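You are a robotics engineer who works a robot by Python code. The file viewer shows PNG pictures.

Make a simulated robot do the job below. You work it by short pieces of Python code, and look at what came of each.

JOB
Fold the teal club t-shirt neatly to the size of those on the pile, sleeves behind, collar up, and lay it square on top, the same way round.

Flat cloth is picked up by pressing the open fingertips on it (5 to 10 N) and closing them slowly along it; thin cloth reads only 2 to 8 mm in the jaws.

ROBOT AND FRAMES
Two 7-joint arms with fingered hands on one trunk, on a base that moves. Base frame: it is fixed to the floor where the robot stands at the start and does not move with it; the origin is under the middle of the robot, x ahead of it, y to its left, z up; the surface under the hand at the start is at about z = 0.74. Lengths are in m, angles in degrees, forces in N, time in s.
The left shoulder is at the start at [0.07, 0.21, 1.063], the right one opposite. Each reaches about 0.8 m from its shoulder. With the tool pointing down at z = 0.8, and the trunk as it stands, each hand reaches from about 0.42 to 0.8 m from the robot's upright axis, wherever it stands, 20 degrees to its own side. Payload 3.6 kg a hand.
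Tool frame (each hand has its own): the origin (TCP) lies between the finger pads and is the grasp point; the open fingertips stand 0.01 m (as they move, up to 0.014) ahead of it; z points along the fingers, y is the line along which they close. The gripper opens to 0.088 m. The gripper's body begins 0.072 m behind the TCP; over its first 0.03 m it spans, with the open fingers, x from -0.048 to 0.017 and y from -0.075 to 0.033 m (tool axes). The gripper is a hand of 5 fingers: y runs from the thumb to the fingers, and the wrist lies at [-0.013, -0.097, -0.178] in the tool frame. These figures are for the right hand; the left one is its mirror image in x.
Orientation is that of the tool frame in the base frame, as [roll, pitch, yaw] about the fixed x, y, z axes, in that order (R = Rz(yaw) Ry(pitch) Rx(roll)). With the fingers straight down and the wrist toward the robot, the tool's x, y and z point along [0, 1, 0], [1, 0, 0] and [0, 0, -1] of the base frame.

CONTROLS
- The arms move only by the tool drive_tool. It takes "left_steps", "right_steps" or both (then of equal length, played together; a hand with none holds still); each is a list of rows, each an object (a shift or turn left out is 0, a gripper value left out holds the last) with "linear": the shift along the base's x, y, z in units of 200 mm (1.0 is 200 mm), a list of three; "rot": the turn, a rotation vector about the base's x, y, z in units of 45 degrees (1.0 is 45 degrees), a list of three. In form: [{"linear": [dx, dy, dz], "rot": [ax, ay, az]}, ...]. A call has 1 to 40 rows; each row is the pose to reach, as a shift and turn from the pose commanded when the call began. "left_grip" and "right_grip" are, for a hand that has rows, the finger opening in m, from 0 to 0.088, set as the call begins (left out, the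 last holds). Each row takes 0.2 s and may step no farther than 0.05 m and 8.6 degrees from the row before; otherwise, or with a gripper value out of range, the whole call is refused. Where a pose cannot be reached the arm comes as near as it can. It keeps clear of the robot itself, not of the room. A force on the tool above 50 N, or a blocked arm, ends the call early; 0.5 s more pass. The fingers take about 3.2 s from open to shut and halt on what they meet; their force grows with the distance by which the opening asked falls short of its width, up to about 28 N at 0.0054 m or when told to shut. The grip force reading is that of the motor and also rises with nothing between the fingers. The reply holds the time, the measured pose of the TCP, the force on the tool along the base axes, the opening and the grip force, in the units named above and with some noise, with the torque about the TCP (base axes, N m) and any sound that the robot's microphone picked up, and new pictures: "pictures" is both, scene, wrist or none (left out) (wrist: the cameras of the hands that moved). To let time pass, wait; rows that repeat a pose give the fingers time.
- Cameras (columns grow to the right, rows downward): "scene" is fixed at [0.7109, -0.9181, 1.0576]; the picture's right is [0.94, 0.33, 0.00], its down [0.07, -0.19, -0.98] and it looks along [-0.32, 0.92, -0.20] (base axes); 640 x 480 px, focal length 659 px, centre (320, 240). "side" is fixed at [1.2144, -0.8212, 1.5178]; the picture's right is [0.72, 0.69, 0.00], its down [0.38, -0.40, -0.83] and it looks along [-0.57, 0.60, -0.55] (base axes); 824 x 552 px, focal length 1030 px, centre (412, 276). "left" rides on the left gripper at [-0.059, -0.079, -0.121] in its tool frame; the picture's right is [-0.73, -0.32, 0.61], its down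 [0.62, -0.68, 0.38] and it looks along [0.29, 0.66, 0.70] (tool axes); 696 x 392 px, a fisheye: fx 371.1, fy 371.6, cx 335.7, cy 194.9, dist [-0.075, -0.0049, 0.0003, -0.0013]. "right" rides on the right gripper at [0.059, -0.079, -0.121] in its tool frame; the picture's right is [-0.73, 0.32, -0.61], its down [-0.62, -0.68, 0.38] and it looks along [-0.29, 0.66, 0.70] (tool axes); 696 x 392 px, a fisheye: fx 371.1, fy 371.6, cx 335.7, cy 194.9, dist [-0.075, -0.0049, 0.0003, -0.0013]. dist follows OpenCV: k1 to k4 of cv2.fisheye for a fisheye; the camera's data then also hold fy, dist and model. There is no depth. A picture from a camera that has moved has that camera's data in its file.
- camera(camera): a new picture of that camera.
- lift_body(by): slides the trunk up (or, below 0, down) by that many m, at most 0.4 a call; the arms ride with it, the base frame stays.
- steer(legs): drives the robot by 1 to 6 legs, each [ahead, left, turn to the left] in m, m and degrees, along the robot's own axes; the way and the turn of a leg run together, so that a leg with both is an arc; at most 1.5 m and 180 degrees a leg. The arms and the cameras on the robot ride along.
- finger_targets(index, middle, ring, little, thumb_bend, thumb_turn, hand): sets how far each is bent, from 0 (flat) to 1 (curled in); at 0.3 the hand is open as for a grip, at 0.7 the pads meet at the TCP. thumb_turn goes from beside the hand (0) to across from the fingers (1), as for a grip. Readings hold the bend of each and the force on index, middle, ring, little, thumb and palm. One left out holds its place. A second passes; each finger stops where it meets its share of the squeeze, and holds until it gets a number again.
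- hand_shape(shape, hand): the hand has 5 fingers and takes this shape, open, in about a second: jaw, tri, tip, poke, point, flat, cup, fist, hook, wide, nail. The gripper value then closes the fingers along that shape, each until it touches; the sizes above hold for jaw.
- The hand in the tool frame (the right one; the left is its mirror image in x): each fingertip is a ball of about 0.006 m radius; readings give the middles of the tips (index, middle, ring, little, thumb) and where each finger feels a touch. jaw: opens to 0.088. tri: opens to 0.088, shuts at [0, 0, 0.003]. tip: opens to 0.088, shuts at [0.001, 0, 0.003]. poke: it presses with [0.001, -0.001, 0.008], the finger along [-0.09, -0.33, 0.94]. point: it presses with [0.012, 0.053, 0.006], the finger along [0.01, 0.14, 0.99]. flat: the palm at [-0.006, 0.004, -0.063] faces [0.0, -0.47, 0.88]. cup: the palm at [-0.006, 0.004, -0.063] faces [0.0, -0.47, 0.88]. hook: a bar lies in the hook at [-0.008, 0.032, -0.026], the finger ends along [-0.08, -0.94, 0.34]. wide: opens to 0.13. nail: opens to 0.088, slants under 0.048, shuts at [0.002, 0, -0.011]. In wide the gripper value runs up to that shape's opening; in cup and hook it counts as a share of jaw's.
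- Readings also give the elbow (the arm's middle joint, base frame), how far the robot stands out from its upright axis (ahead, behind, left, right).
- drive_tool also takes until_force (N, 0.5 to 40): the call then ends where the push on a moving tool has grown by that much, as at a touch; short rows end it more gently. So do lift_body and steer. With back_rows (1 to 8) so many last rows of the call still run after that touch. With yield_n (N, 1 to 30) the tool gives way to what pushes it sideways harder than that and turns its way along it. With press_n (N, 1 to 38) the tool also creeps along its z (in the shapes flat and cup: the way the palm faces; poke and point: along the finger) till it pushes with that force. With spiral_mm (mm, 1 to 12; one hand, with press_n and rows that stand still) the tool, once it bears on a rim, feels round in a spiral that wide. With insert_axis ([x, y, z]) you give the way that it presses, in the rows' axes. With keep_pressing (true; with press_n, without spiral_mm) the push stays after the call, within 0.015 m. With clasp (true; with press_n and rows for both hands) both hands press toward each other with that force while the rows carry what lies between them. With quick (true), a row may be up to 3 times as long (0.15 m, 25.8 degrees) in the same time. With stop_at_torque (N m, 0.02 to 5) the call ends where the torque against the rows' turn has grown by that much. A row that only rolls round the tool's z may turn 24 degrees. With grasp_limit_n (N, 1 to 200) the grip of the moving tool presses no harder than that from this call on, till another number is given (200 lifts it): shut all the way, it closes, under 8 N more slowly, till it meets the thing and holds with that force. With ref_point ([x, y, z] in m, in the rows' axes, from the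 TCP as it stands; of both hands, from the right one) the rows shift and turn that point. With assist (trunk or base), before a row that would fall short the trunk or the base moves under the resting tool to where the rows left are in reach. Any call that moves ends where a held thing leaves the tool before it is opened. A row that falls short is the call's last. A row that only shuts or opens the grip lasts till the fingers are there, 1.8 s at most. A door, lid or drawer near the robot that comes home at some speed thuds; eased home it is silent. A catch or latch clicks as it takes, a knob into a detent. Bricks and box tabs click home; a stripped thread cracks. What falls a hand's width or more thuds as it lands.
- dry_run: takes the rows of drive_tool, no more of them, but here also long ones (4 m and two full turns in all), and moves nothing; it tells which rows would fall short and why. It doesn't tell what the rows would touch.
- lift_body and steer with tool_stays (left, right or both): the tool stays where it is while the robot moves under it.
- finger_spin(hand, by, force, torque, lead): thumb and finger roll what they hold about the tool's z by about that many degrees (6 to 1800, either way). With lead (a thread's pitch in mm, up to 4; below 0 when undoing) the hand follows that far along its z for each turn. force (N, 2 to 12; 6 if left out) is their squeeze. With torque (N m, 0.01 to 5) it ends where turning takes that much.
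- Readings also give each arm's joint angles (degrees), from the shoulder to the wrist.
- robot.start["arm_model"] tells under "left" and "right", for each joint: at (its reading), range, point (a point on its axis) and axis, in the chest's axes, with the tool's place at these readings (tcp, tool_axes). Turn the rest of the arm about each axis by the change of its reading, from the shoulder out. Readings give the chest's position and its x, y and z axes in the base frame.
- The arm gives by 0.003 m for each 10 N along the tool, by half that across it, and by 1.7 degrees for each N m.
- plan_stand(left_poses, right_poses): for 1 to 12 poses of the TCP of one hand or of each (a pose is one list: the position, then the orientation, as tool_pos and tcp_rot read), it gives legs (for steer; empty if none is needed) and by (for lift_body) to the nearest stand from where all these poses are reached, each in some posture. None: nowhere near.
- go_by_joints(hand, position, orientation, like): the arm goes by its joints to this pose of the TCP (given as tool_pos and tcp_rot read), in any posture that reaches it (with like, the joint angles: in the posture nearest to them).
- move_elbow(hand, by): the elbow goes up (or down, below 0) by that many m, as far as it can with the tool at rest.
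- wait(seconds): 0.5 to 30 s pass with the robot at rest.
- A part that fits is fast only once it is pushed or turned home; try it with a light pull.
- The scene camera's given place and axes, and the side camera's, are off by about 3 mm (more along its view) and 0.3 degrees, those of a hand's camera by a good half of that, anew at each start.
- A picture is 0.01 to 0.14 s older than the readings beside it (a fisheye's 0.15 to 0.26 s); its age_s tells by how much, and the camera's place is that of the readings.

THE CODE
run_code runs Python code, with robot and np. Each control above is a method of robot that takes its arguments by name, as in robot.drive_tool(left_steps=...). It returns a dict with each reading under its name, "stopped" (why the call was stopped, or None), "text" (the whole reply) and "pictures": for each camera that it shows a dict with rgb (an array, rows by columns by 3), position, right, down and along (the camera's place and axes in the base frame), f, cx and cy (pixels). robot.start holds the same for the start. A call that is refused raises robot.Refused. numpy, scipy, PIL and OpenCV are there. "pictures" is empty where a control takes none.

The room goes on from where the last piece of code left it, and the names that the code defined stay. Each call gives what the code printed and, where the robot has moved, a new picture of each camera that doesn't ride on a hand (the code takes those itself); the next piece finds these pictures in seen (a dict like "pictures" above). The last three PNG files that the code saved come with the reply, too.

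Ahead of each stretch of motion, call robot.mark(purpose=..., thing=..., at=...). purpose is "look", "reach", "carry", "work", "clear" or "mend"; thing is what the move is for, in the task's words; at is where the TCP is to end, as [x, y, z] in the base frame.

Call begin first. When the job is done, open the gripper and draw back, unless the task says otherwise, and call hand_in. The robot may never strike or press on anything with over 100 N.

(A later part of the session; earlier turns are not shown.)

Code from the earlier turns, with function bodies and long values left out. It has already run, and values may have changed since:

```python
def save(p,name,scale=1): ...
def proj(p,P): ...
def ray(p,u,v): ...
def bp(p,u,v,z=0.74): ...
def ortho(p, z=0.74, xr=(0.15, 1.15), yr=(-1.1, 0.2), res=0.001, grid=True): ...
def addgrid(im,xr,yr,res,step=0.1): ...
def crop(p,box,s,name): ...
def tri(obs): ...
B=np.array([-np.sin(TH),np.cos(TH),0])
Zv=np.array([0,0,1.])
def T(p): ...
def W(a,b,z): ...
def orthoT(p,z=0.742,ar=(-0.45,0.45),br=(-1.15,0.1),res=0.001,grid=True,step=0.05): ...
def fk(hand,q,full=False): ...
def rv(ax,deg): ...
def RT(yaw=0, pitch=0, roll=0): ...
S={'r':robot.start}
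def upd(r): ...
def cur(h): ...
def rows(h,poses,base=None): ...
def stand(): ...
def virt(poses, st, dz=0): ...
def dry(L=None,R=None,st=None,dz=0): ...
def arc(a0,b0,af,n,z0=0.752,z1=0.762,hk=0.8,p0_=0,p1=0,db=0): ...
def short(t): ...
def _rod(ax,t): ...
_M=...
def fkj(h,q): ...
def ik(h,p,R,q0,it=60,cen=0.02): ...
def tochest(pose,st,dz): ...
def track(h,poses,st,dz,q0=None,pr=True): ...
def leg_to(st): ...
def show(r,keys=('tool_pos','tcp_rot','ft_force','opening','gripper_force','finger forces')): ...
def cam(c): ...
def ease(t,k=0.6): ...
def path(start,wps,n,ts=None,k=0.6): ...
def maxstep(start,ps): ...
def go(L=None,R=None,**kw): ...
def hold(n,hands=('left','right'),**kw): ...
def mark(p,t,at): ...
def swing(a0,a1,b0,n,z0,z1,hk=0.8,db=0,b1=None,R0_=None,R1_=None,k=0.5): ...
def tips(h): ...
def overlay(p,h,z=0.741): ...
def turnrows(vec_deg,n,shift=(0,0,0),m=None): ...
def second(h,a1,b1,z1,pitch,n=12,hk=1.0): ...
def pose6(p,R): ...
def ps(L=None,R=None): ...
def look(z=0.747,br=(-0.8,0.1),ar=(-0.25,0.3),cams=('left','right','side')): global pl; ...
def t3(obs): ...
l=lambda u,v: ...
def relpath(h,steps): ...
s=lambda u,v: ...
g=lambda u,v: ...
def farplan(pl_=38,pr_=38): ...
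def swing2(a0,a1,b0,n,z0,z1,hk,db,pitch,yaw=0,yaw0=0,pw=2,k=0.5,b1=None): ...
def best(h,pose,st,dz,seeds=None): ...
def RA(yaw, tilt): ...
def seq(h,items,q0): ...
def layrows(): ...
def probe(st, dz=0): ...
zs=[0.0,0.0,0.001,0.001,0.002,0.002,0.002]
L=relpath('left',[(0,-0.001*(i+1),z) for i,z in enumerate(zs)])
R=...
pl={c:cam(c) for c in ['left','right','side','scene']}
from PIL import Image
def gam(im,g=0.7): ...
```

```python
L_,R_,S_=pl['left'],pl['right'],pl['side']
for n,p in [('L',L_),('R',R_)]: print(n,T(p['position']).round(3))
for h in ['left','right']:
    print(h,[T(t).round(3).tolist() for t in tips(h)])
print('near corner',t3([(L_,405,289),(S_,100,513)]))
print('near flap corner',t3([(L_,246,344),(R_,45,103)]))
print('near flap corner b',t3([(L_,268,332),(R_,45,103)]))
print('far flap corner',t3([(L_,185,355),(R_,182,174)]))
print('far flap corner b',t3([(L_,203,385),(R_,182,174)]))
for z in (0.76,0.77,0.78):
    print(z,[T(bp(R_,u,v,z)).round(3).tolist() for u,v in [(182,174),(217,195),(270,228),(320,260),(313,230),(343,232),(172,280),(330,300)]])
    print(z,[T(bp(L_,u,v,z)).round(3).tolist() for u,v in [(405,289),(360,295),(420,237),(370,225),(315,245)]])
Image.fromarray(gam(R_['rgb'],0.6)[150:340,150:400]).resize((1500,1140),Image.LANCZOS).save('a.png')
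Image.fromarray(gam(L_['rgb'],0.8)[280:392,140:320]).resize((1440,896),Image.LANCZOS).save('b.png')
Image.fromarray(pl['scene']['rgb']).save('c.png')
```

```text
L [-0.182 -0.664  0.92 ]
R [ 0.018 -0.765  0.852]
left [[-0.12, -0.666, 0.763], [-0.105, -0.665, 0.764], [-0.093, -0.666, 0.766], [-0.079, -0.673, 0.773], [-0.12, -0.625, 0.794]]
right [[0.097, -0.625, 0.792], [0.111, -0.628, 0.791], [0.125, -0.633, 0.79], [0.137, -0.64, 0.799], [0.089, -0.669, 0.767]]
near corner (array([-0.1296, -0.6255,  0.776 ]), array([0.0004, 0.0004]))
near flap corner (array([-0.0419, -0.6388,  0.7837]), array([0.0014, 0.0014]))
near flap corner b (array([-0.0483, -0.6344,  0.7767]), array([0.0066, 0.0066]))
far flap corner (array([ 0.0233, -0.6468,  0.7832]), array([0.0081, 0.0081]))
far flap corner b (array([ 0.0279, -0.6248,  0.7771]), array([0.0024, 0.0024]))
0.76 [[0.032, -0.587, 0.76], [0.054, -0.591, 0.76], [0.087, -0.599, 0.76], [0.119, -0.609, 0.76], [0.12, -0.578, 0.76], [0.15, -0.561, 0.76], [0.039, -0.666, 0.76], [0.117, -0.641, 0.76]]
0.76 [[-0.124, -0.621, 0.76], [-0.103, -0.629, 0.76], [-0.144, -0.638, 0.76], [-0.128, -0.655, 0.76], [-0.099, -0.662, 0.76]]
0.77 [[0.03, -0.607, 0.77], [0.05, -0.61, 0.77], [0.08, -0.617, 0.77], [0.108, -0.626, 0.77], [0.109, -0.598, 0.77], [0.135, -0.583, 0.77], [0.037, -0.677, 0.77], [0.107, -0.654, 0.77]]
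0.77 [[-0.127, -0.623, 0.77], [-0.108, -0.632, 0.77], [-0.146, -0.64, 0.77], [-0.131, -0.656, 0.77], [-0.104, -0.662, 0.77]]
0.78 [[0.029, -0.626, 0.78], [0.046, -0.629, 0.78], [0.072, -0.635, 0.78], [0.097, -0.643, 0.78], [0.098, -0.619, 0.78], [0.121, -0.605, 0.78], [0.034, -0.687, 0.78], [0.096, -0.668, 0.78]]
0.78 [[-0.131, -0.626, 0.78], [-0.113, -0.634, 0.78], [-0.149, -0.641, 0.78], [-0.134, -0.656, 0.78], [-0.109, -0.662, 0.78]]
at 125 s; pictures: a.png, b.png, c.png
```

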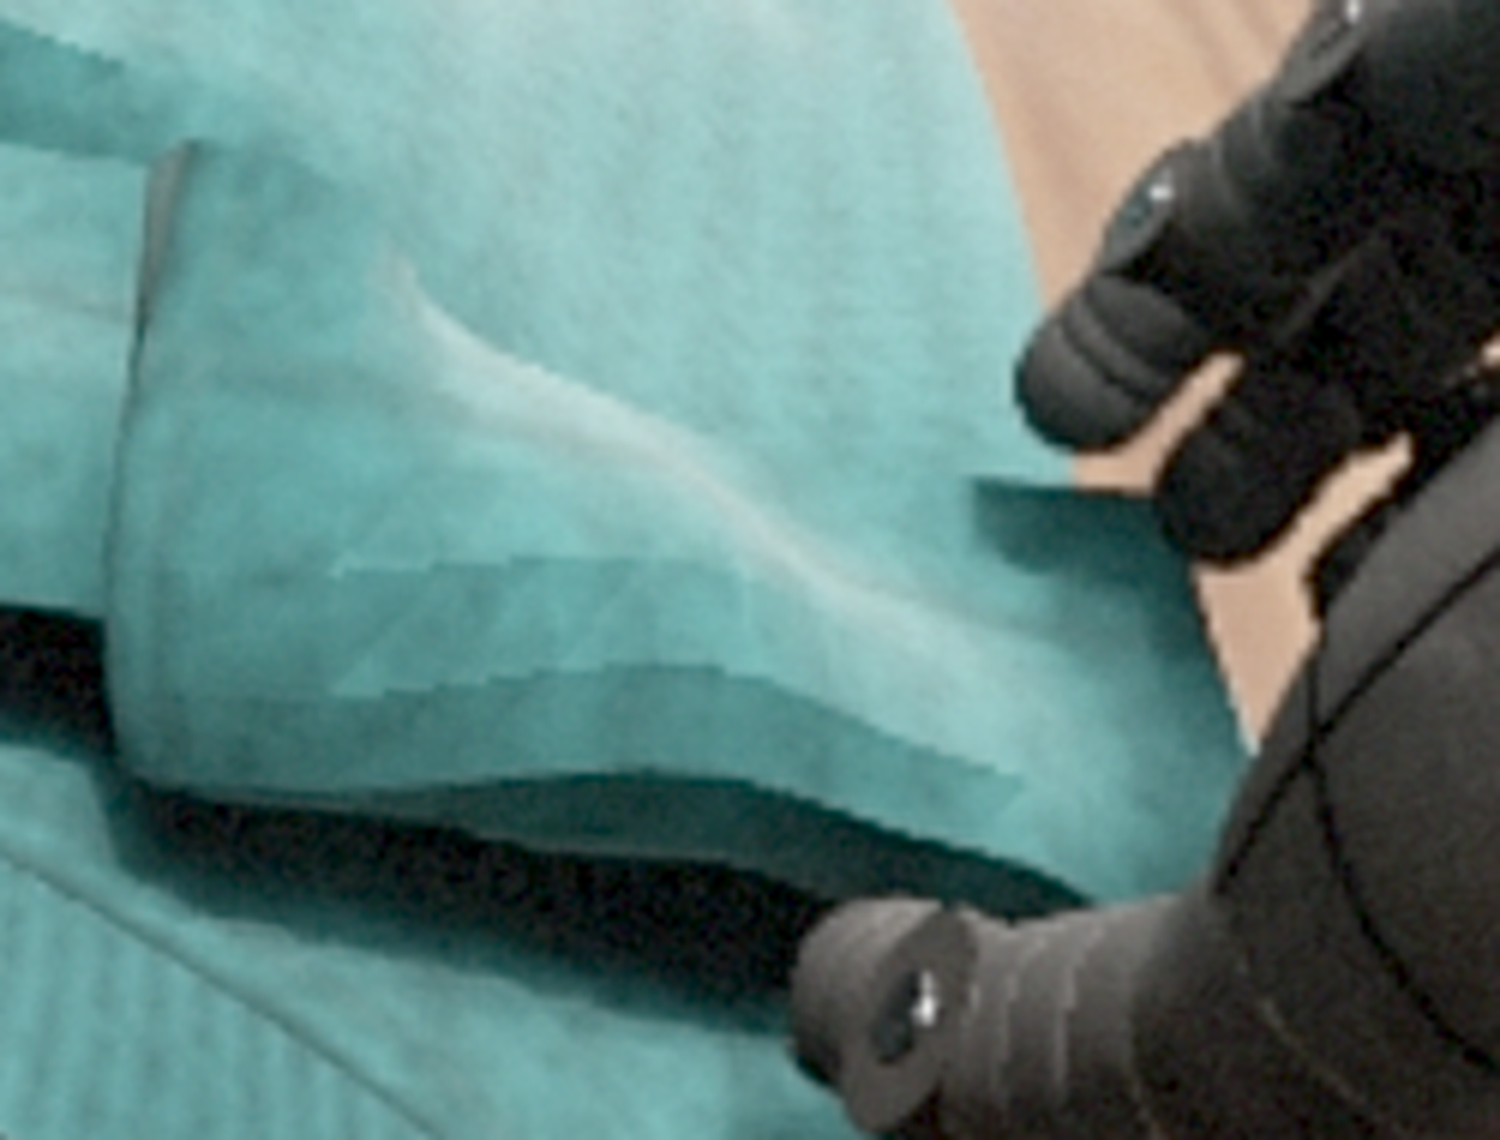

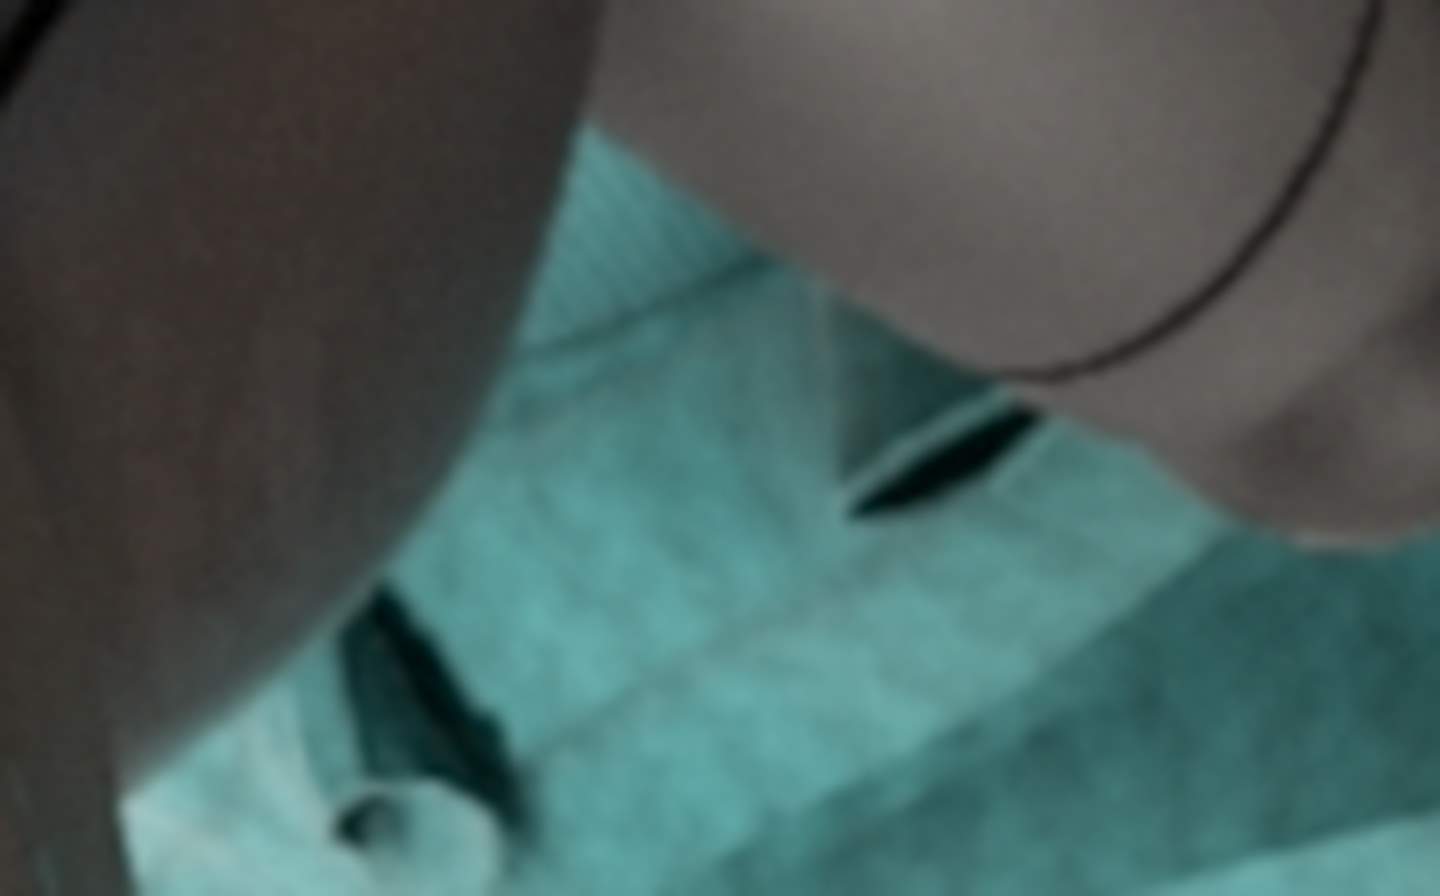

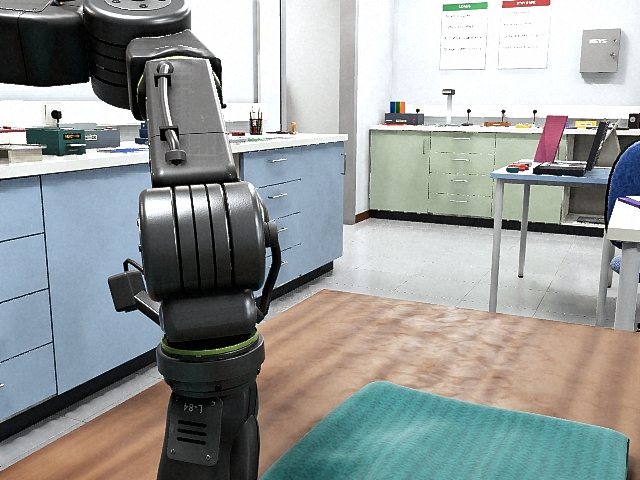

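```python
def tipoff(h,w,which):
    y=0.0065+w*0.49
    if which=='thumb': return np.array([0,-y,0.002])
    return np.array([0.009 if h=='left' else -0.009,y,0.003])
def bytip(h,abz,R,w,which): return (W(*abz)-R@tipoff(h,w,which),R)
wL,wR=0.07,0.07
LA=[(W(-0.115,-0.643,0.783),RA(-85,22)),bytip('left',(-0.108,-0.600,0.780),RA(-85,3),wL,'thumb'),bytip('left',(-0.108,-0.603,0.767),RA(-85,-5),wL,'thumb')]
RA_=[(W(0.092,-0.643,0.792),RA(79,14)),bytip('right',(0.09,-0.583,0.781),RA(86,-8),wR,'f'),bytip('right',(0.088,-0.585,0.766),RA(90,-15),wR,'f')]
PL=path(cur('left'),LA,9,ts=[0,0.35,0.75,1]);PR=path(cur('right'),RA_,9,ts=[0,0.35,0.75,1])
for i,((pL,RL),(pR,RR)) in enumerate(zip(PL,PR)):
    w=min(0.07,0.038+0.0275*0.2*(i+1))
    print(i,[T(pL+RL@tipoff('left',w,k)).round(3).tolist() for k in('thumb','f')],[T(pR+RR@tipoff('right',w,k)).round(3).tolist() for k in('thumb','f')])
LB=[bytip('left',(-0.108,-0.66,0.766),RA(-85,-14),wL,'thumb'),bytip('left',(-0.108,-0.715,0.765),RA(-85,-18),wL,'thumb')]
RB=[bytip('right',(0.088,-0.66,0.766),RA(90,-15),wR,'f'),bytip('right',(0.088,-0.725,0.765),RA(90,-15),wR,'f')]
PL2=path(PL[-1],LB,10);PR2=path(PR[-1],RB,10)
print(short(dry(PL+PL2,PR+PR2)['text']))
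```

```text
0 [[-0.119, -0.623, 0.795], [-0.105, -0.667, 0.763]] [[0.089, -0.671, 0.769], [0.111, -0.625, 0.793]]
1 [[-0.119, -0.618, 0.796], [-0.105, -0.669, 0.764]] [[0.088, -0.673, 0.774], [0.111, -0.62, 0.797]]
2 [[-0.118, -0.613, 0.795], [-0.104, -0.672, 0.767]] [[0.086, -0.675, 0.78], [0.109, -0.614, 0.798]]
3 [[-0.117, -0.608, 0.792], [-0.101, -0.675, 0.769]] [[0.084, -0.674, 0.784], [0.105, -0.606, 0.795]]
4 [[-0.112, -0.603, 0.787], [-0.096, -0.678, 0.772]] [[0.078, -0.668, 0.788], [0.097, -0.593, 0.789]]
5 [[-0.108, -0.6, 0.782], [-0.092, -0.68, 0.774]] [[0.075, -0.663, 0.792], [0.091, -0.583, 0.783]]
6 [[-0.108, -0.6, 0.776], [-0.092, -0.681, 0.775]] [[0.076, -0.663, 0.793], [0.089, -0.583, 0.777]]
7 [[-0.108, -0.602, 0.771], [-0.092, -0.682, 0.774]] [[0.078, -0.663, 0.79], [0.088, -0.584, 0.771]]
8 [[-0.108, -0.603, 0.767], [-0.092, -0.683, 0.773]] [[0.079, -0.664, 0.788], [0.088, -0.585, 0.766]]
every row is in reach
at 125 s; pictures: scene, side
```

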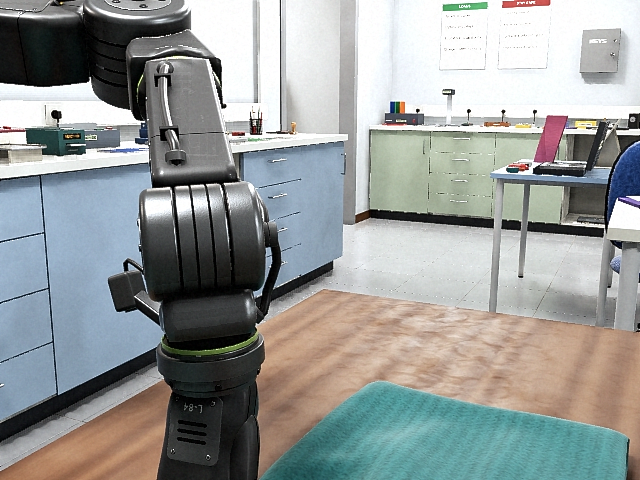

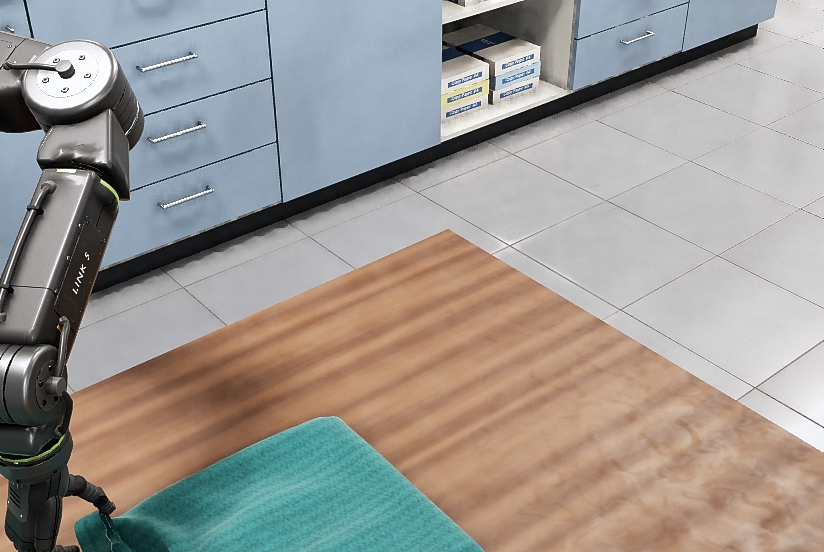

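```python
mark('work','hem of the t-shirt',PR2[-1][0])
r=go(PL,PR,left_grip=wL,right_grip=wR)
pl={c:cam(c) for c in ['left','right','side','scene']}
for h in ['left','right']:
    print(h,[T(t).round(3).tolist() for t in tips(h)])
save(pl['left'],'a.png',2);save(pl['right'],'b.png',2)
```

```text
t 127.0 stopped None stand [-0.496 -0.872] 36.9 chest z 1.1327
left T [-0.1051 -0.6425  0.7721] rot [ -4.3  -3.1 -85. ] F [-0.1, 0.4, 1.0] op 0.07 gf 0.0 ff [0.0, 0.1, 0.0, 0.0, 0.0, 0.0] q [ 70.  14. -94.  71. 117. -61. -80.]
right T [ 0.079  -0.6229  0.7806] rot [-10.1  13.3  89.7] F [0.0, 0.6, 0.6] op 0.0686 gf 0.1 ff [0.1, 0.1, 0.0, 0.1, 0.0, 0.0] q [  80.   28. -103.   61.  100.  -50.  -23.]
left [[-0.106, -0.683, 0.773], [-0.092, -0.683, 0.773], [-0.078, -0.681, 0.776], [-0.065, -0.679, 0.788], [-0.109, -0.601, 0.765]]
right [[0.073, -0.584, 0.767], [0.088, -0.585, 0.766], [0.102, -0.583, 0.77], [0.115, -0.579, 0.782], [0.079, -0.664, 0.79]]
at 127 s; pictures: scene, side, a.png, b.png
```

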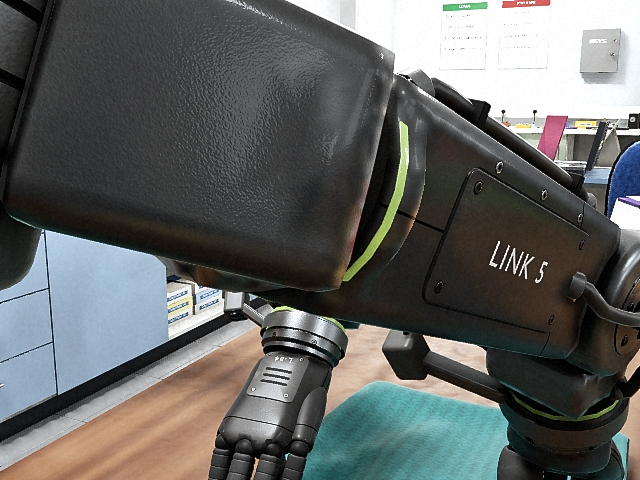

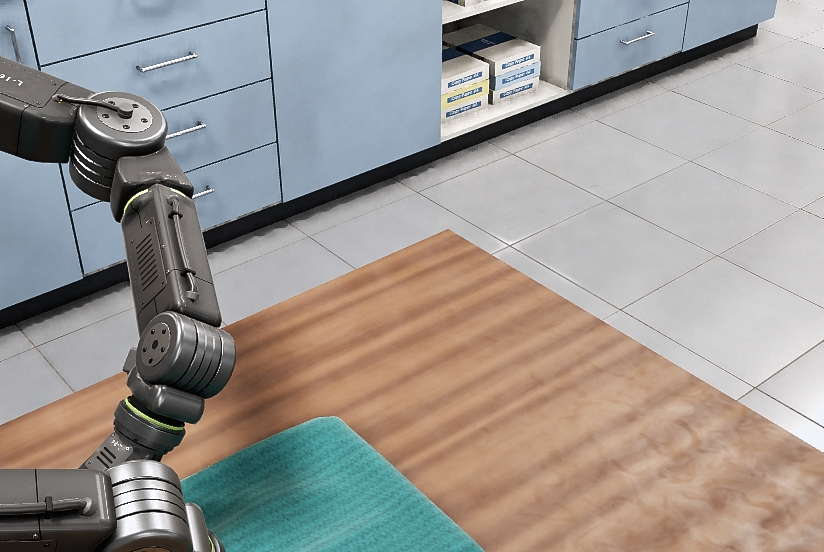

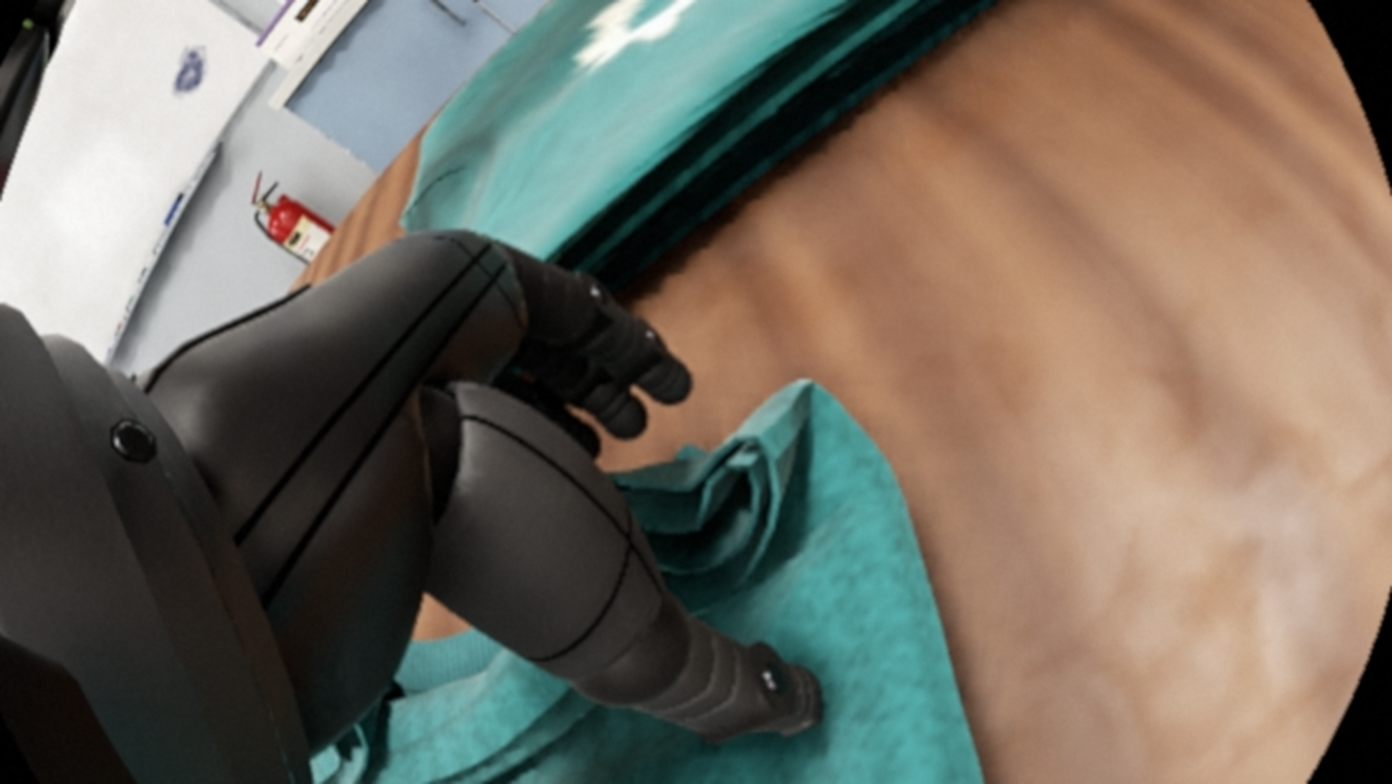

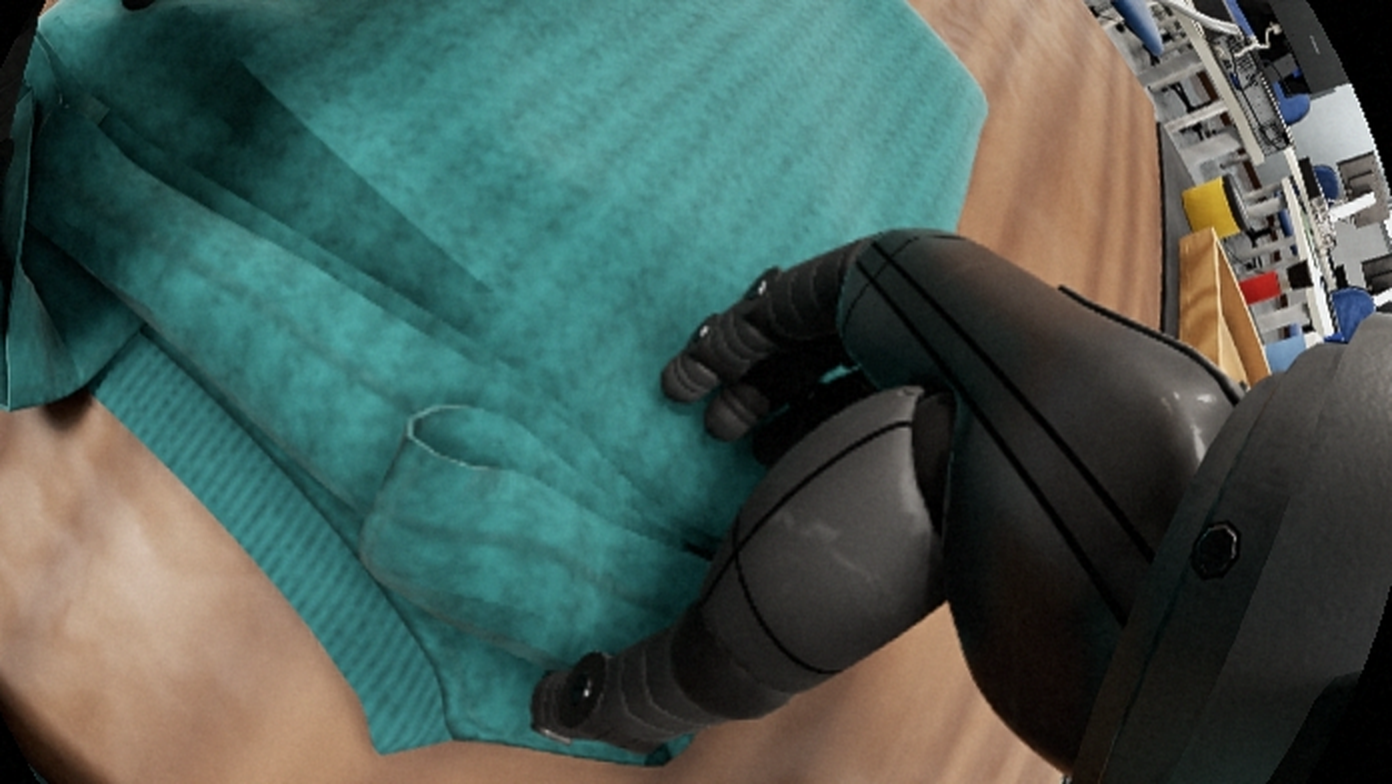

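```python
LB=[bytip('left',(-0.108,-0.66,0.767),RA(-85,-14),wL,'thumb'),bytip('left',(-0.108,-0.705,0.768),RA(-85,-18),wL,'thumb')]
RB=[bytip('right',(0.088,-0.635,0.7635),RA(90,-15),wR,'f'),bytip('right',(0.088,-0.722,0.766),RA(90,-15),wR,'f')]
PL2=path(cur('left'),LB,11,ts=[0,0.55,1]);PR2=path(cur('right'),RB,11,ts=[0,0.38,1])
r=go(PL2,PR2)
pl={c:cam(c) for c in ['left','right','side','scene']}
for h in ['left','right']:
    print(h,[T(t).round(3).tolist() for t in tips(h)])
save(pl['left'],'a.png',2);save(pl['right'],'b.png',2)
Image.fromarray(np.hstack([orthoT(pl[c],z=0.752,br=(-0.85,-0.3),ar=(-0.25,0.25)) for c in ('left','right')])).save('c.png')
```

```text
t 129.6 stopped None stand [-0.496 -0.872] 36.9 chest z 1.1337
left T [-0.1038 -0.7438  0.7823] rot [-15.7 -11.5 -84.2] F [0.1, 0.4, 0.4] op 0.07 gf 0.1 ff [0.0, 0.0, 0.1, 0.0, 0.0, 0.0] q [ 63.   9. -91.  72. 121. -56. -79.]
right T [ 0.0788 -0.761   0.7793] rot [-10.1  13.1  89.6] F [-0.4, 1.2, 0.5] op 0.0686 gf 0.0 ff [0.0, 0.1, 0.0, 0.1, 0.0, 0.0] q [  82.   52. -106.   87.   95.  -46.  -22.]
left [[-0.105, -0.783, 0.792], [-0.091, -0.783, 0.792], [-0.077, -0.781, 0.795], [-0.064, -0.775, 0.806], [-0.107, -0.705, 0.766]]
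right [[0.073, -0.723, 0.766], [0.088, -0.723, 0.765], [0.102, -0.721, 0.769], [0.115, -0.717, 0.78], [0.079, -0.802, 0.788]]
at 130 s; pictures: scene, side, a.png, b.png, c.png
```

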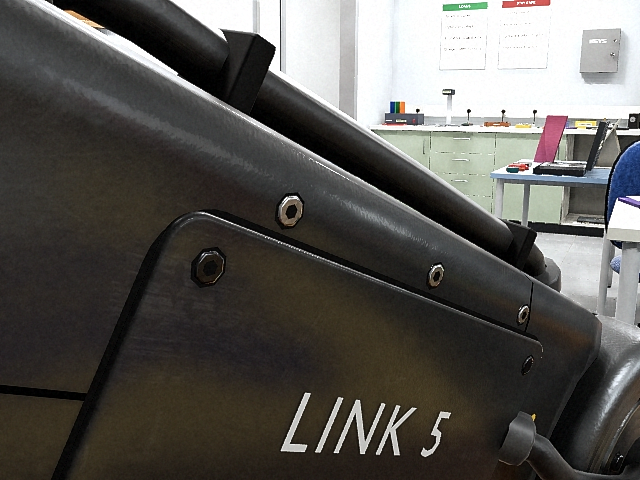

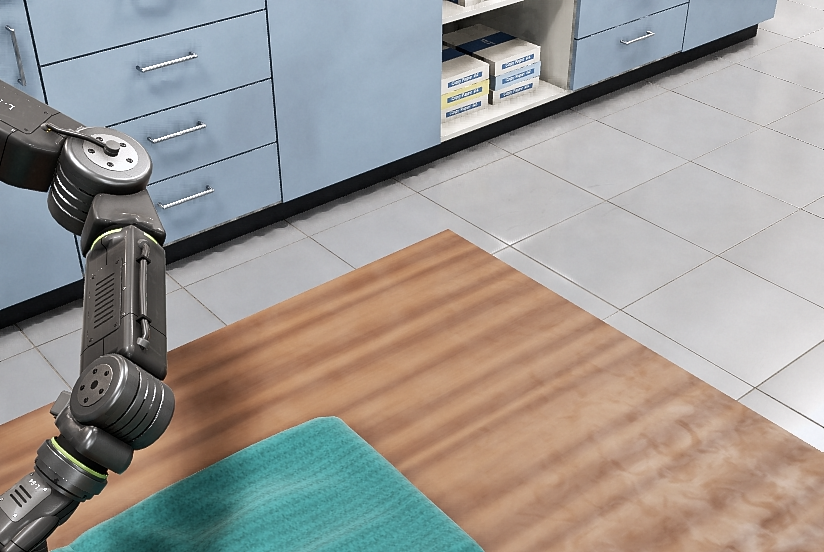

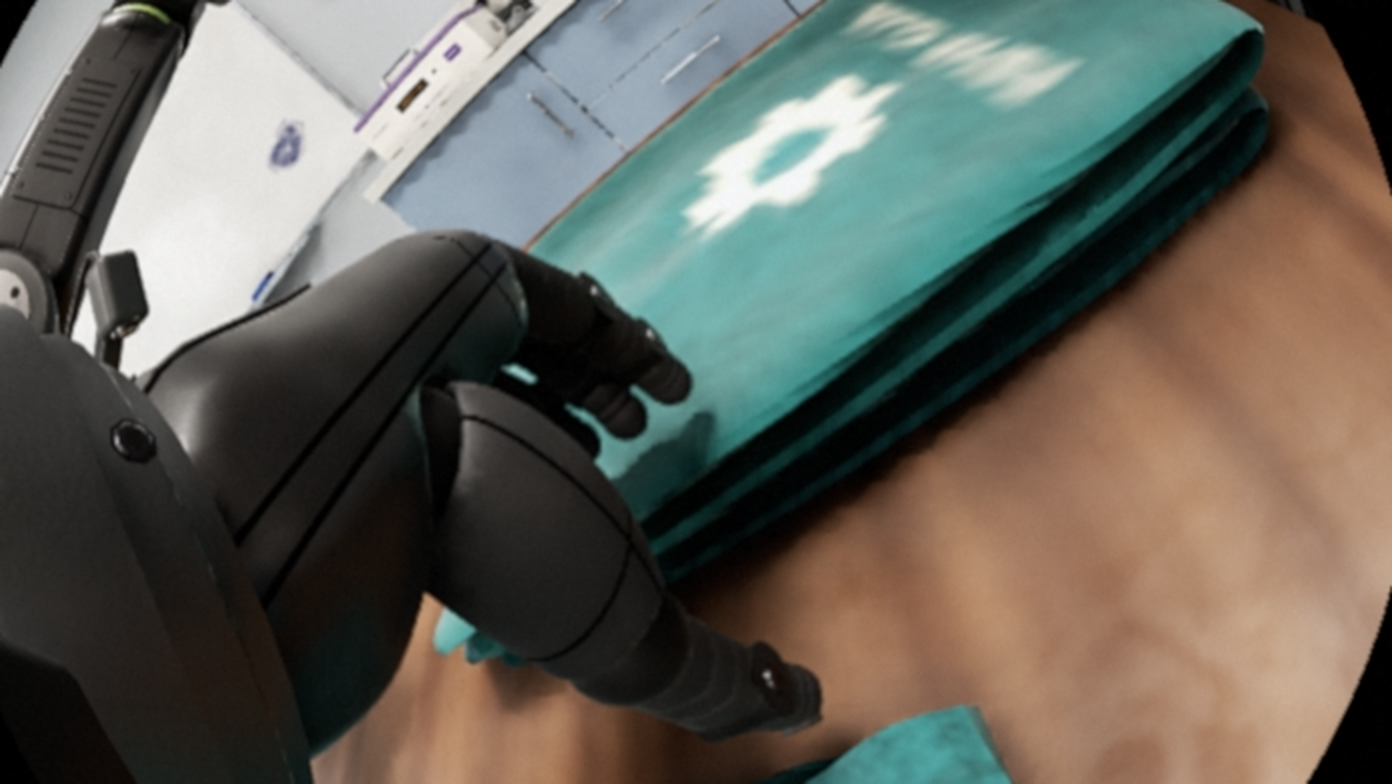

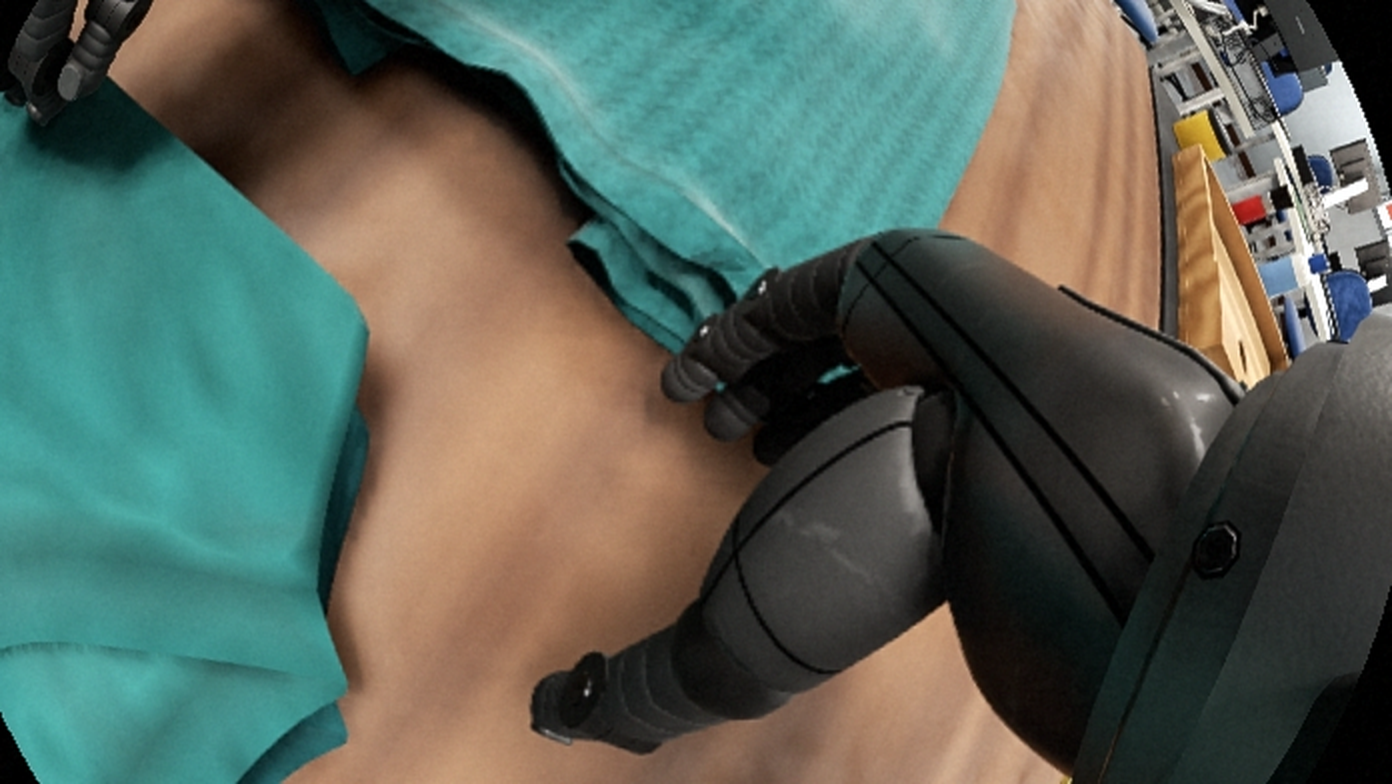

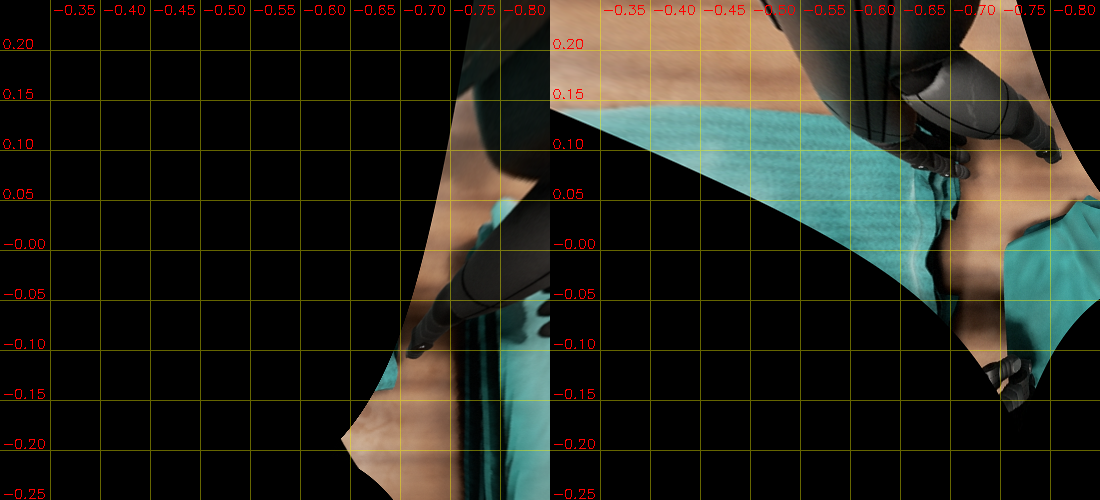

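```python
plh=dict(pl)
am=robot.start['arm_model']
for h in ['left','right']:
    print(h,[ (j['range']) for j in (am[h]['joints'] if 'joints' in am[h] else [])] if isinstance(am[h],dict) else am[h])
print('scene cam',T(pl['scene']['position']),'side',T(pl['side']['position']))
print('cab',[T(bp(pl['side'],u,v,0.0)).round(2).tolist() for u,v in [(100,291),(400,180),(755,38)]])
print({k:v for k,v in S['r'].items() if 'stands' in k or 'elbow' in k or 'chest' in k})
```

```text
left []
right []
scene cam [ 0.1167 -0.9986  1.0576] side [ 0.6054 -0.8437  1.5178]
cab [[-1.62, -0.05, 0.0], [-1.6, 0.94, 0.0], [-1.62, 2.83, 0.0]]
{'left_elbow': [0.295, -0.35, 0.996], 'right_elbow': [0.572, -0.959, 1.095], 'stands out': [0.59, 0.27, 0.29, 0.51], 'chest position': [0.1168, -0.7219, 1.1337], 'chest axes': [[0.8624, 0.5061, -0.003], [-0.5061, 0.8624, 0.0015], [0.0033, 0.0002, 1.0]]}
at 130 s; pictures: none, as the robot has not moved
```

```python
for h in ['left','right']: print(h,_M[h]['rng'].round(0).tolist())
import time
bc=-0.903
def layposes(h,pitches,As,Zs,yawL=-30,yawR=15):
    sg=1 if h=='left' else -1
    y=yawL if h=='left' else yawR
    return [(W(a,bc+sg*0.09,z),rv(B,-p)@RT(yaw=y)) for a,z,p in zip(As,Zs,pitches)]
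As=[-0.30,-0.22,-0.14,-0.06,0.01];Zs=[1.09,1.02,0.94,0.86,0.795]
def evalst(st,dz,pit):
    out=[]
    for h in ['left','right']:
        P=layposes(h,pit,As,Zs)
        q0=[80,30,-100,70,60,-45,0] if h=='right' else [80,30,-100,70,60,-45,0]
        res=[]
        q=q0
        for pp in P[::-1]:
            q,e,mg,PP=ik(h,*tochest(pp,st,dz),q,it=30);res.append((round(e,3),round(mg)))
        out.append(res[::-1])
    return out
t0=time.time()
print(S['r']['left_joints'] if 'left_joints' in S['r'] else [k for k in S['r']])
for a in (-0.52,-0.56,-0.60):
    for dz in (-0.05,0.07,0.2):
        print(a,dz,evalst((a,bc,0),dz,[-25,-25,-25,-25,-25]))
print(time.time()-t0)
```

```text
left [[-66.0, 170.0], [-23.0, 147.0], [-147.0, 147.0], [2.0, 144.0], [-164.0, 164.0], [-81.0, 81.0], [-172.0, 172.0]]
right [[-66.0, 170.0], [-23.0, 147.0], [-147.0, 147.0], [2.0, 144.0], [-164.0, 164.0], [-81.0, 81.0], [-172.0, 172.0]]
['stopped', 'text', 'time', 'left_tool_pos', 'left_tcp_rot', 'left_ft_force', 'left_torque', 'left_opening', 'left_gripper_force', 'left_shape', 'left_bend', 'left_finger forces', 'left_fingertips', 'left_joint angles', 'left_elbow', 'right_tool_pos', 'right_tcp_rot', 'right_ft_force', 'right_torque', 'right_opening', 'right_gripper_force', 'right_shape', 'right_bend', 'right_finger forces', 'right_fingertips', 'right_joint angles', 'right_elbow', "left joints allow a turn about the tool's z of", "right joints allow a turn about the tool's z of", 'trunk travel left (down, up)', 'robot x, y, heading', 'stands out', 'chest position', 'chest axes', 'pictures']
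-0.52 -0.05 [[(np.float64(0.01), 1), (np.float64(0.0), 7), (np.float64(0.0), 14), (np.float64(0.0), 17), (np.float64(0.0), 17)], [(np.float64(0.026), 1), (np.float64(0.0), 5), (np.float64(0.0), 12), (np.float64(0.0), 15), (np.float64(0.0), 15)]]
-0.52 0.07 [[(np.float64(0.046), 1), (np.float64(0.0), 4), (np.float64(0.0), 18), (np.float64(0.0), 22), (np.float64(0.0), 24)], [(np.float64(0.042), 1), (np.float64(0.0), 3), (np.float64(0.0), 16), (np.float64(0.0), 18), (np.float64(0.0), 20)]]
-0.52 0.2 [[(np.float64(0.194), 1), (np.float64(0.0), 2), (np.float64(0.0), 21), (np.float64(0.0), 28), (np.float64(0.0), 32)], [(np.float64(0.201), 1), (np.float64(0.004), 1), (np.float64(0.0), 17), (np.float64(0.0), 22), (np.float64(0.0), 29)]]
-0.56 -0.05 [[(np.float64(0.006), 1), (np.float64(0.0), 8), (np.float64(0.0), 13), (np.float64(0.0), 16), (np.float64(0.0), 16)], [(np.float64(0.017), 1), (np.float64(0.0), 6), (np.float64(0.0), 12), (np.float64(0.0), 15), (np.float64(0.0), 14)]]
-0.56 0.07 [[(np.float64(0.0), 3), (np.float64(0.0), 12), (np.float64(0.0), 19), (np.float64(0.0), 21), (np.float64(0.0), 22)], [(np.float64(0.0), 3), (np.float64(0.0), 11), (np.float64(0.0), 17), (np.float64(0.0), 19), (np.float64(0.0), 20)]]
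-0.56 0.2 [[(np.float64(0.095), 1), (np.float64(0.0), 10), (np.float64(0.0), 23), (np.float64(0.0), 28), (np.float64(0.0), 30)], [(np.float64(0.105), 1), (np.float64(0.0), 9), (np.float64(0.0), 18), (np.float64(0.0), 23), (np.float64(0.0), 29)]]
-0.6 -0.05 [[(np.float64(0.002), 1), (np.float64(0.0), 8), (np.float64(0.0), 13), (np.float64(0.0), 15), (np.float64(0.0), 13)], [(np.float64(0.01), 1), (np.float64(0.0), 6), (np.float64(0.0), 12), (np.float64(0.0), 14), (np.float64(0.0), 13)]]
-0.6 0.07 [[(np.float64(0.0), 10), (np.float64(0.0), 16), (np.float64(0.0), 19), (np.float64(0.0), 21), (np.float64(0.0), 20)], [(np.float64(0.0), 9), (np.float64(0.0), 14), (np.float64(0.0), 17), (np.float64(0.0), 18), (np.float64(0.0), 19)]]
-0.6 0.2 [[(np.float64(1.57), 1), (np.float64(1.79), 1), (np.float64(1.769), 1), (np.float64(1.806), 1), (np.float64(0.02), 3)], [(np.float64(0.011), 1), (np.float64(0.0), 17), (np.float64(0.0), 19), (np.float64(0.0), 23), (np.float64(0.005), 12)]]
0.942751407623291
at 130 s; pictures: none, as the robot has not moved
```

```python
yL,yR=58,103
PLa=np.array([-0.088,-0.645]);PRa=np.array([0.092,-0.657])
c0=(PLa+PRa)/2
def pair(c,z,phi,tilt,half=None):
    out=[]
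    for p,y in ((PLa,yL),(PRa,yR)):
        d=p-c0
        if half is not None: d=d/np.linalg.norm(d)*half
        f=np.radians(phi);d=np.array([[np.cos(f),-np.sin(f)],[np.sin(f),np.cos(f)]])@d
        out.append((W(c[0]+d[0],c[1]+d[1],z),rv(Zv,phi)@RA(y,tilt)))
    return out
st0=(-0.496,-0.872,36.9)
qL=S['r']['left_joint angles'];qR=S['r']['right_joint angles']
appL=[(W(-0.10,-0.72,0.83),RA(-45,-8)),(W(-0.095,-0.68,0.83),RA(10,0)),(W(*PLa,0.785),RA(yL,0)),(W(*PLa,0.752),RA(yL,0))]
appR=[(W(0.083,-0.74,0.81),RA(93,-10)),(W(0.088,-0.69,0.81),RA(98,-4)),(W(*PRa,0.785),RA(yR,0)),(W(*PRa,0.752),RA(yR,0))]
u=np.array([np.cos(np.radians(36.9)),np.sin(np.radians(36.9))])
ctop=np.array(st0[:2])+0.30*u
way=[(c0+[0,0.02],0.83,0,0),(c0+[-0.02,0.04],0.92,-8,0),(c0+[-0.07,0.04],1.02,-22,-3),(c0+[-0.16,0.01],1.09,-40,-10),(ctop,1.115,-53.1,-15)]
lift=[pair(*w) for w in way]
oL=track('left',appL+[x[0] for x in lift],st0,0.07,qL);oR=track('right',appR+[x[1] for x in lift],st0,0.07,qR)
print(short(dry(appL+[x[0] for x in lift],appR+[x[1] for x in lift])['text']))
```

```text
l [-0.1  -0.72  0.83] [ 76.  18. -98.  99.  81. -37.  -0.] err 0.000 mg 41 elb [ 0.36  0.28 -0.08]
l [-0.095 -0.68   0.83 ] [  87.   11. -111.  108.   41.  -64.   89.] err 0.000 mg 17 elb [ 0.37  0.24 -0.02]
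l [-0.088 -0.645  0.785] [  96.   -9. -128.   92.   62.  -73.  135.] err 0.000 mg 8 elb [0.37 0.14 0.01]
l [-0.088 -0.645  0.752] [  89.   -8. -128.   88.   56.  -75.  134.] err 0.000 mg 6 elb [ 0.37  0.14 -0.02]
l [-0.088 -0.625  0.83 ] [ 104.   -6. -128.   97.   67.  -71.  133.] err 0.000 mg 10 elb [0.37 0.16 0.06]
l [-0.106 -0.593  0.92 ] [ 119.    5. -126.  110.   72.  -66.  122.] err 0.000 mg 15 elb [0.34 0.21 0.14]
l [-0.149 -0.572  1.02 ] [ 130.   24. -119.  120.   80.  -63.   97.] err 0.000 mg 18 elb [0.3  0.31 0.18]
l [-0.223 -0.579  1.09 ] [ 135.   43. -108.  127.  100.  -65.   66.] err 0.000 mg 16 elb [0.25 0.4  0.17]
l [-0.305 -0.616  1.115] [ 138.   52. -100.  136.  117.  -69.   54.] err 0.000 mg 8 elb [0.21 0.44 0.15]
r [ 0.083 -0.74   0.81 ] [ 75.  53. -92.  86.  95. -51. -28.] err 0.000 mg 30 elb [ 0.27 -0.44 -0.05]
r [ 0.088 -0.69   0.81 ] [ 70.  46. -84.  76.  99. -52. -39.] err 0.000 mg 29 elb [ 0.29 -0.41 -0.08]
r [ 0.092 -0.657  0.785] [ 65.  38. -77.  65. 103. -52. -52.] err 0.000 mg 29 elb [ 0.3  -0.38 -0.1 ]
r [ 0.092 -0.657  0.752] [ 60.  35. -74.  60. 101. -52. -57.] err 0.000 mg 29 elb [ 0.3  -0.36 -0.12]
r [ 0.092 -0.637  0.83 ] [ 70.  37. -78.  66. 102. -55. -48.] err 0.000 mg 26 elb [ 0.32 -0.37 -0.08]
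r [ 0.07  -0.629  0.92 ] [ 82.  42. -85.  81.  99. -55. -24.] err 0.000 mg 26 elb [ 0.31 -0.39 -0.03]
r [ 0.013 -0.65   1.02 ] [104.  48. -96. 101.  95. -59.  11.] err 0.000 mg 22 elb [ 0.29 -0.42  0.05]
r [-0.093 -0.703  1.09 ] [ 132.   47. -109.  121.  102.  -67.   47.] err 0.000 mg 14 elb [ 0.24 -0.42  0.15]
r [-0.207 -0.767  1.115] [ 148.   46. -105.  138.  117.  -73.   76.] err 0.000 mg 6 elb [ 0.2  -0.41  0.19]
every row is in reach
at 130 s; pictures: scene, side
```

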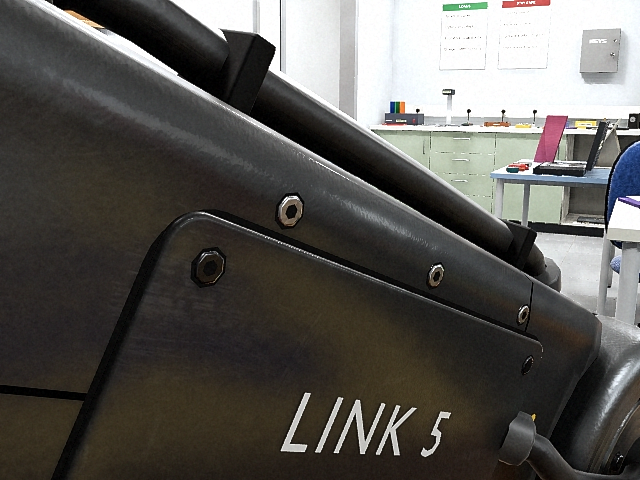

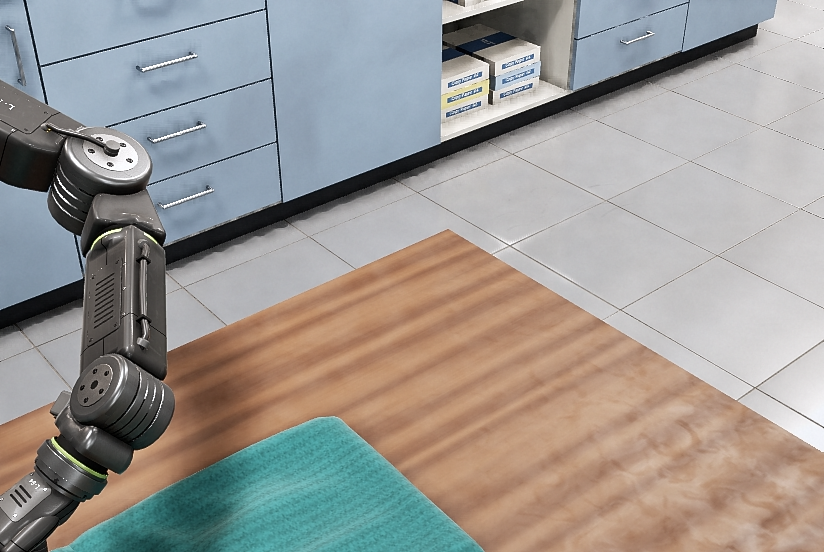

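```python
appL=[(W(-0.102,-0.725,0.822),RA(-52,-8)),(W(-0.096,-0.685,0.825),RA(5,0)),(W(PLa[0],PLa[1]-0.004,0.79),RA(yL,0))]
appR=[(W(0.082,-0.745,0.805),RA(93,-11)),(W(0.088,-0.70,0.81),RA(98,-4)),(W(PRa[0],PRa[1]-0.004,0.79),RA(yR,0))]
PL=path(cur('left'),appL,24,ts=[0,0.25,0.63,1],k=0.35);PR=path(cur('right'),appR,24,ts=[0,0.25,0.63,1],k=0.35)
print(maxstep(cur('left'),PL) if maxstep.__code__.co_argcount==2 else maxstep(PL))
txt=short(dry(PL,PR)['text']);print(txt)
if 'every row' in txt:
    mark('reach','shoulders of the folded t-shirt',W(*PRa,0.752))
    r=go(PL,PR,left_grip=0.038,right_grip=0.038)
    pl={c:cam(c) for c in ['left','right','side','scene']}
    for h in ['left','right']:
        print(h,[T(t).round(3).tolist() for t in tips(h)],T(pl[h]['position']).round(3))
    save(pl['left'],'a.png',2);save(pl['right'],'b.png',2)
    Image.fromarray(np.hstack([orthoT(pl[c],z=0.748,br=(-0.8,-0.5),ar=(-0.2,0.2),res=0.0005) for c in ('left','right')])).save('c.png')
```

```text
(np.float64(0.0076), np.float64(7.6))
every row is in reach
t 135.0 stopped None stand [-0.496 -0.872] 36.9 chest z 1.1285
left T [-0.0878 -0.6491  0.7902] rot [ 0.1  0.  58.2] F [-0.8, 0.0, -0.1] op 0.037 gf 0.1 ff [0.1, 0.0, 0.1, 0.1, 0.1, 0.1] q [  91.   -5. -121.   94.   57.  -81.  131.]
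right T [ 0.0924 -0.6612  0.7895] rot [ -0.   -0.2 102.7] F [-0.1, 0.3, 0.6] op 0.038 gf 0.0 ff [0.0, 0.1, 0.0, 0.0, 0.0, 0.0] q [ 75.  41. -94.  68. 114. -45. -53.]
left [[-0.071, -0.631, 0.787], [-0.083, -0.623, 0.786], [-0.094, -0.615, 0.791], [-0.103, -0.607, 0.8], [-0.102, -0.671, 0.787]] [-0.079 -0.747  0.91 ]
right [[0.081, -0.638, 0.786], [0.095, -0.635, 0.787], [0.11, -0.631, 0.79], [0.122, -0.628, 0.8], [0.098, -0.685, 0.788]] [ 0.052 -0.752  0.911]
at 135 s; pictures: scene, side, a.png, b.png, c.png
```

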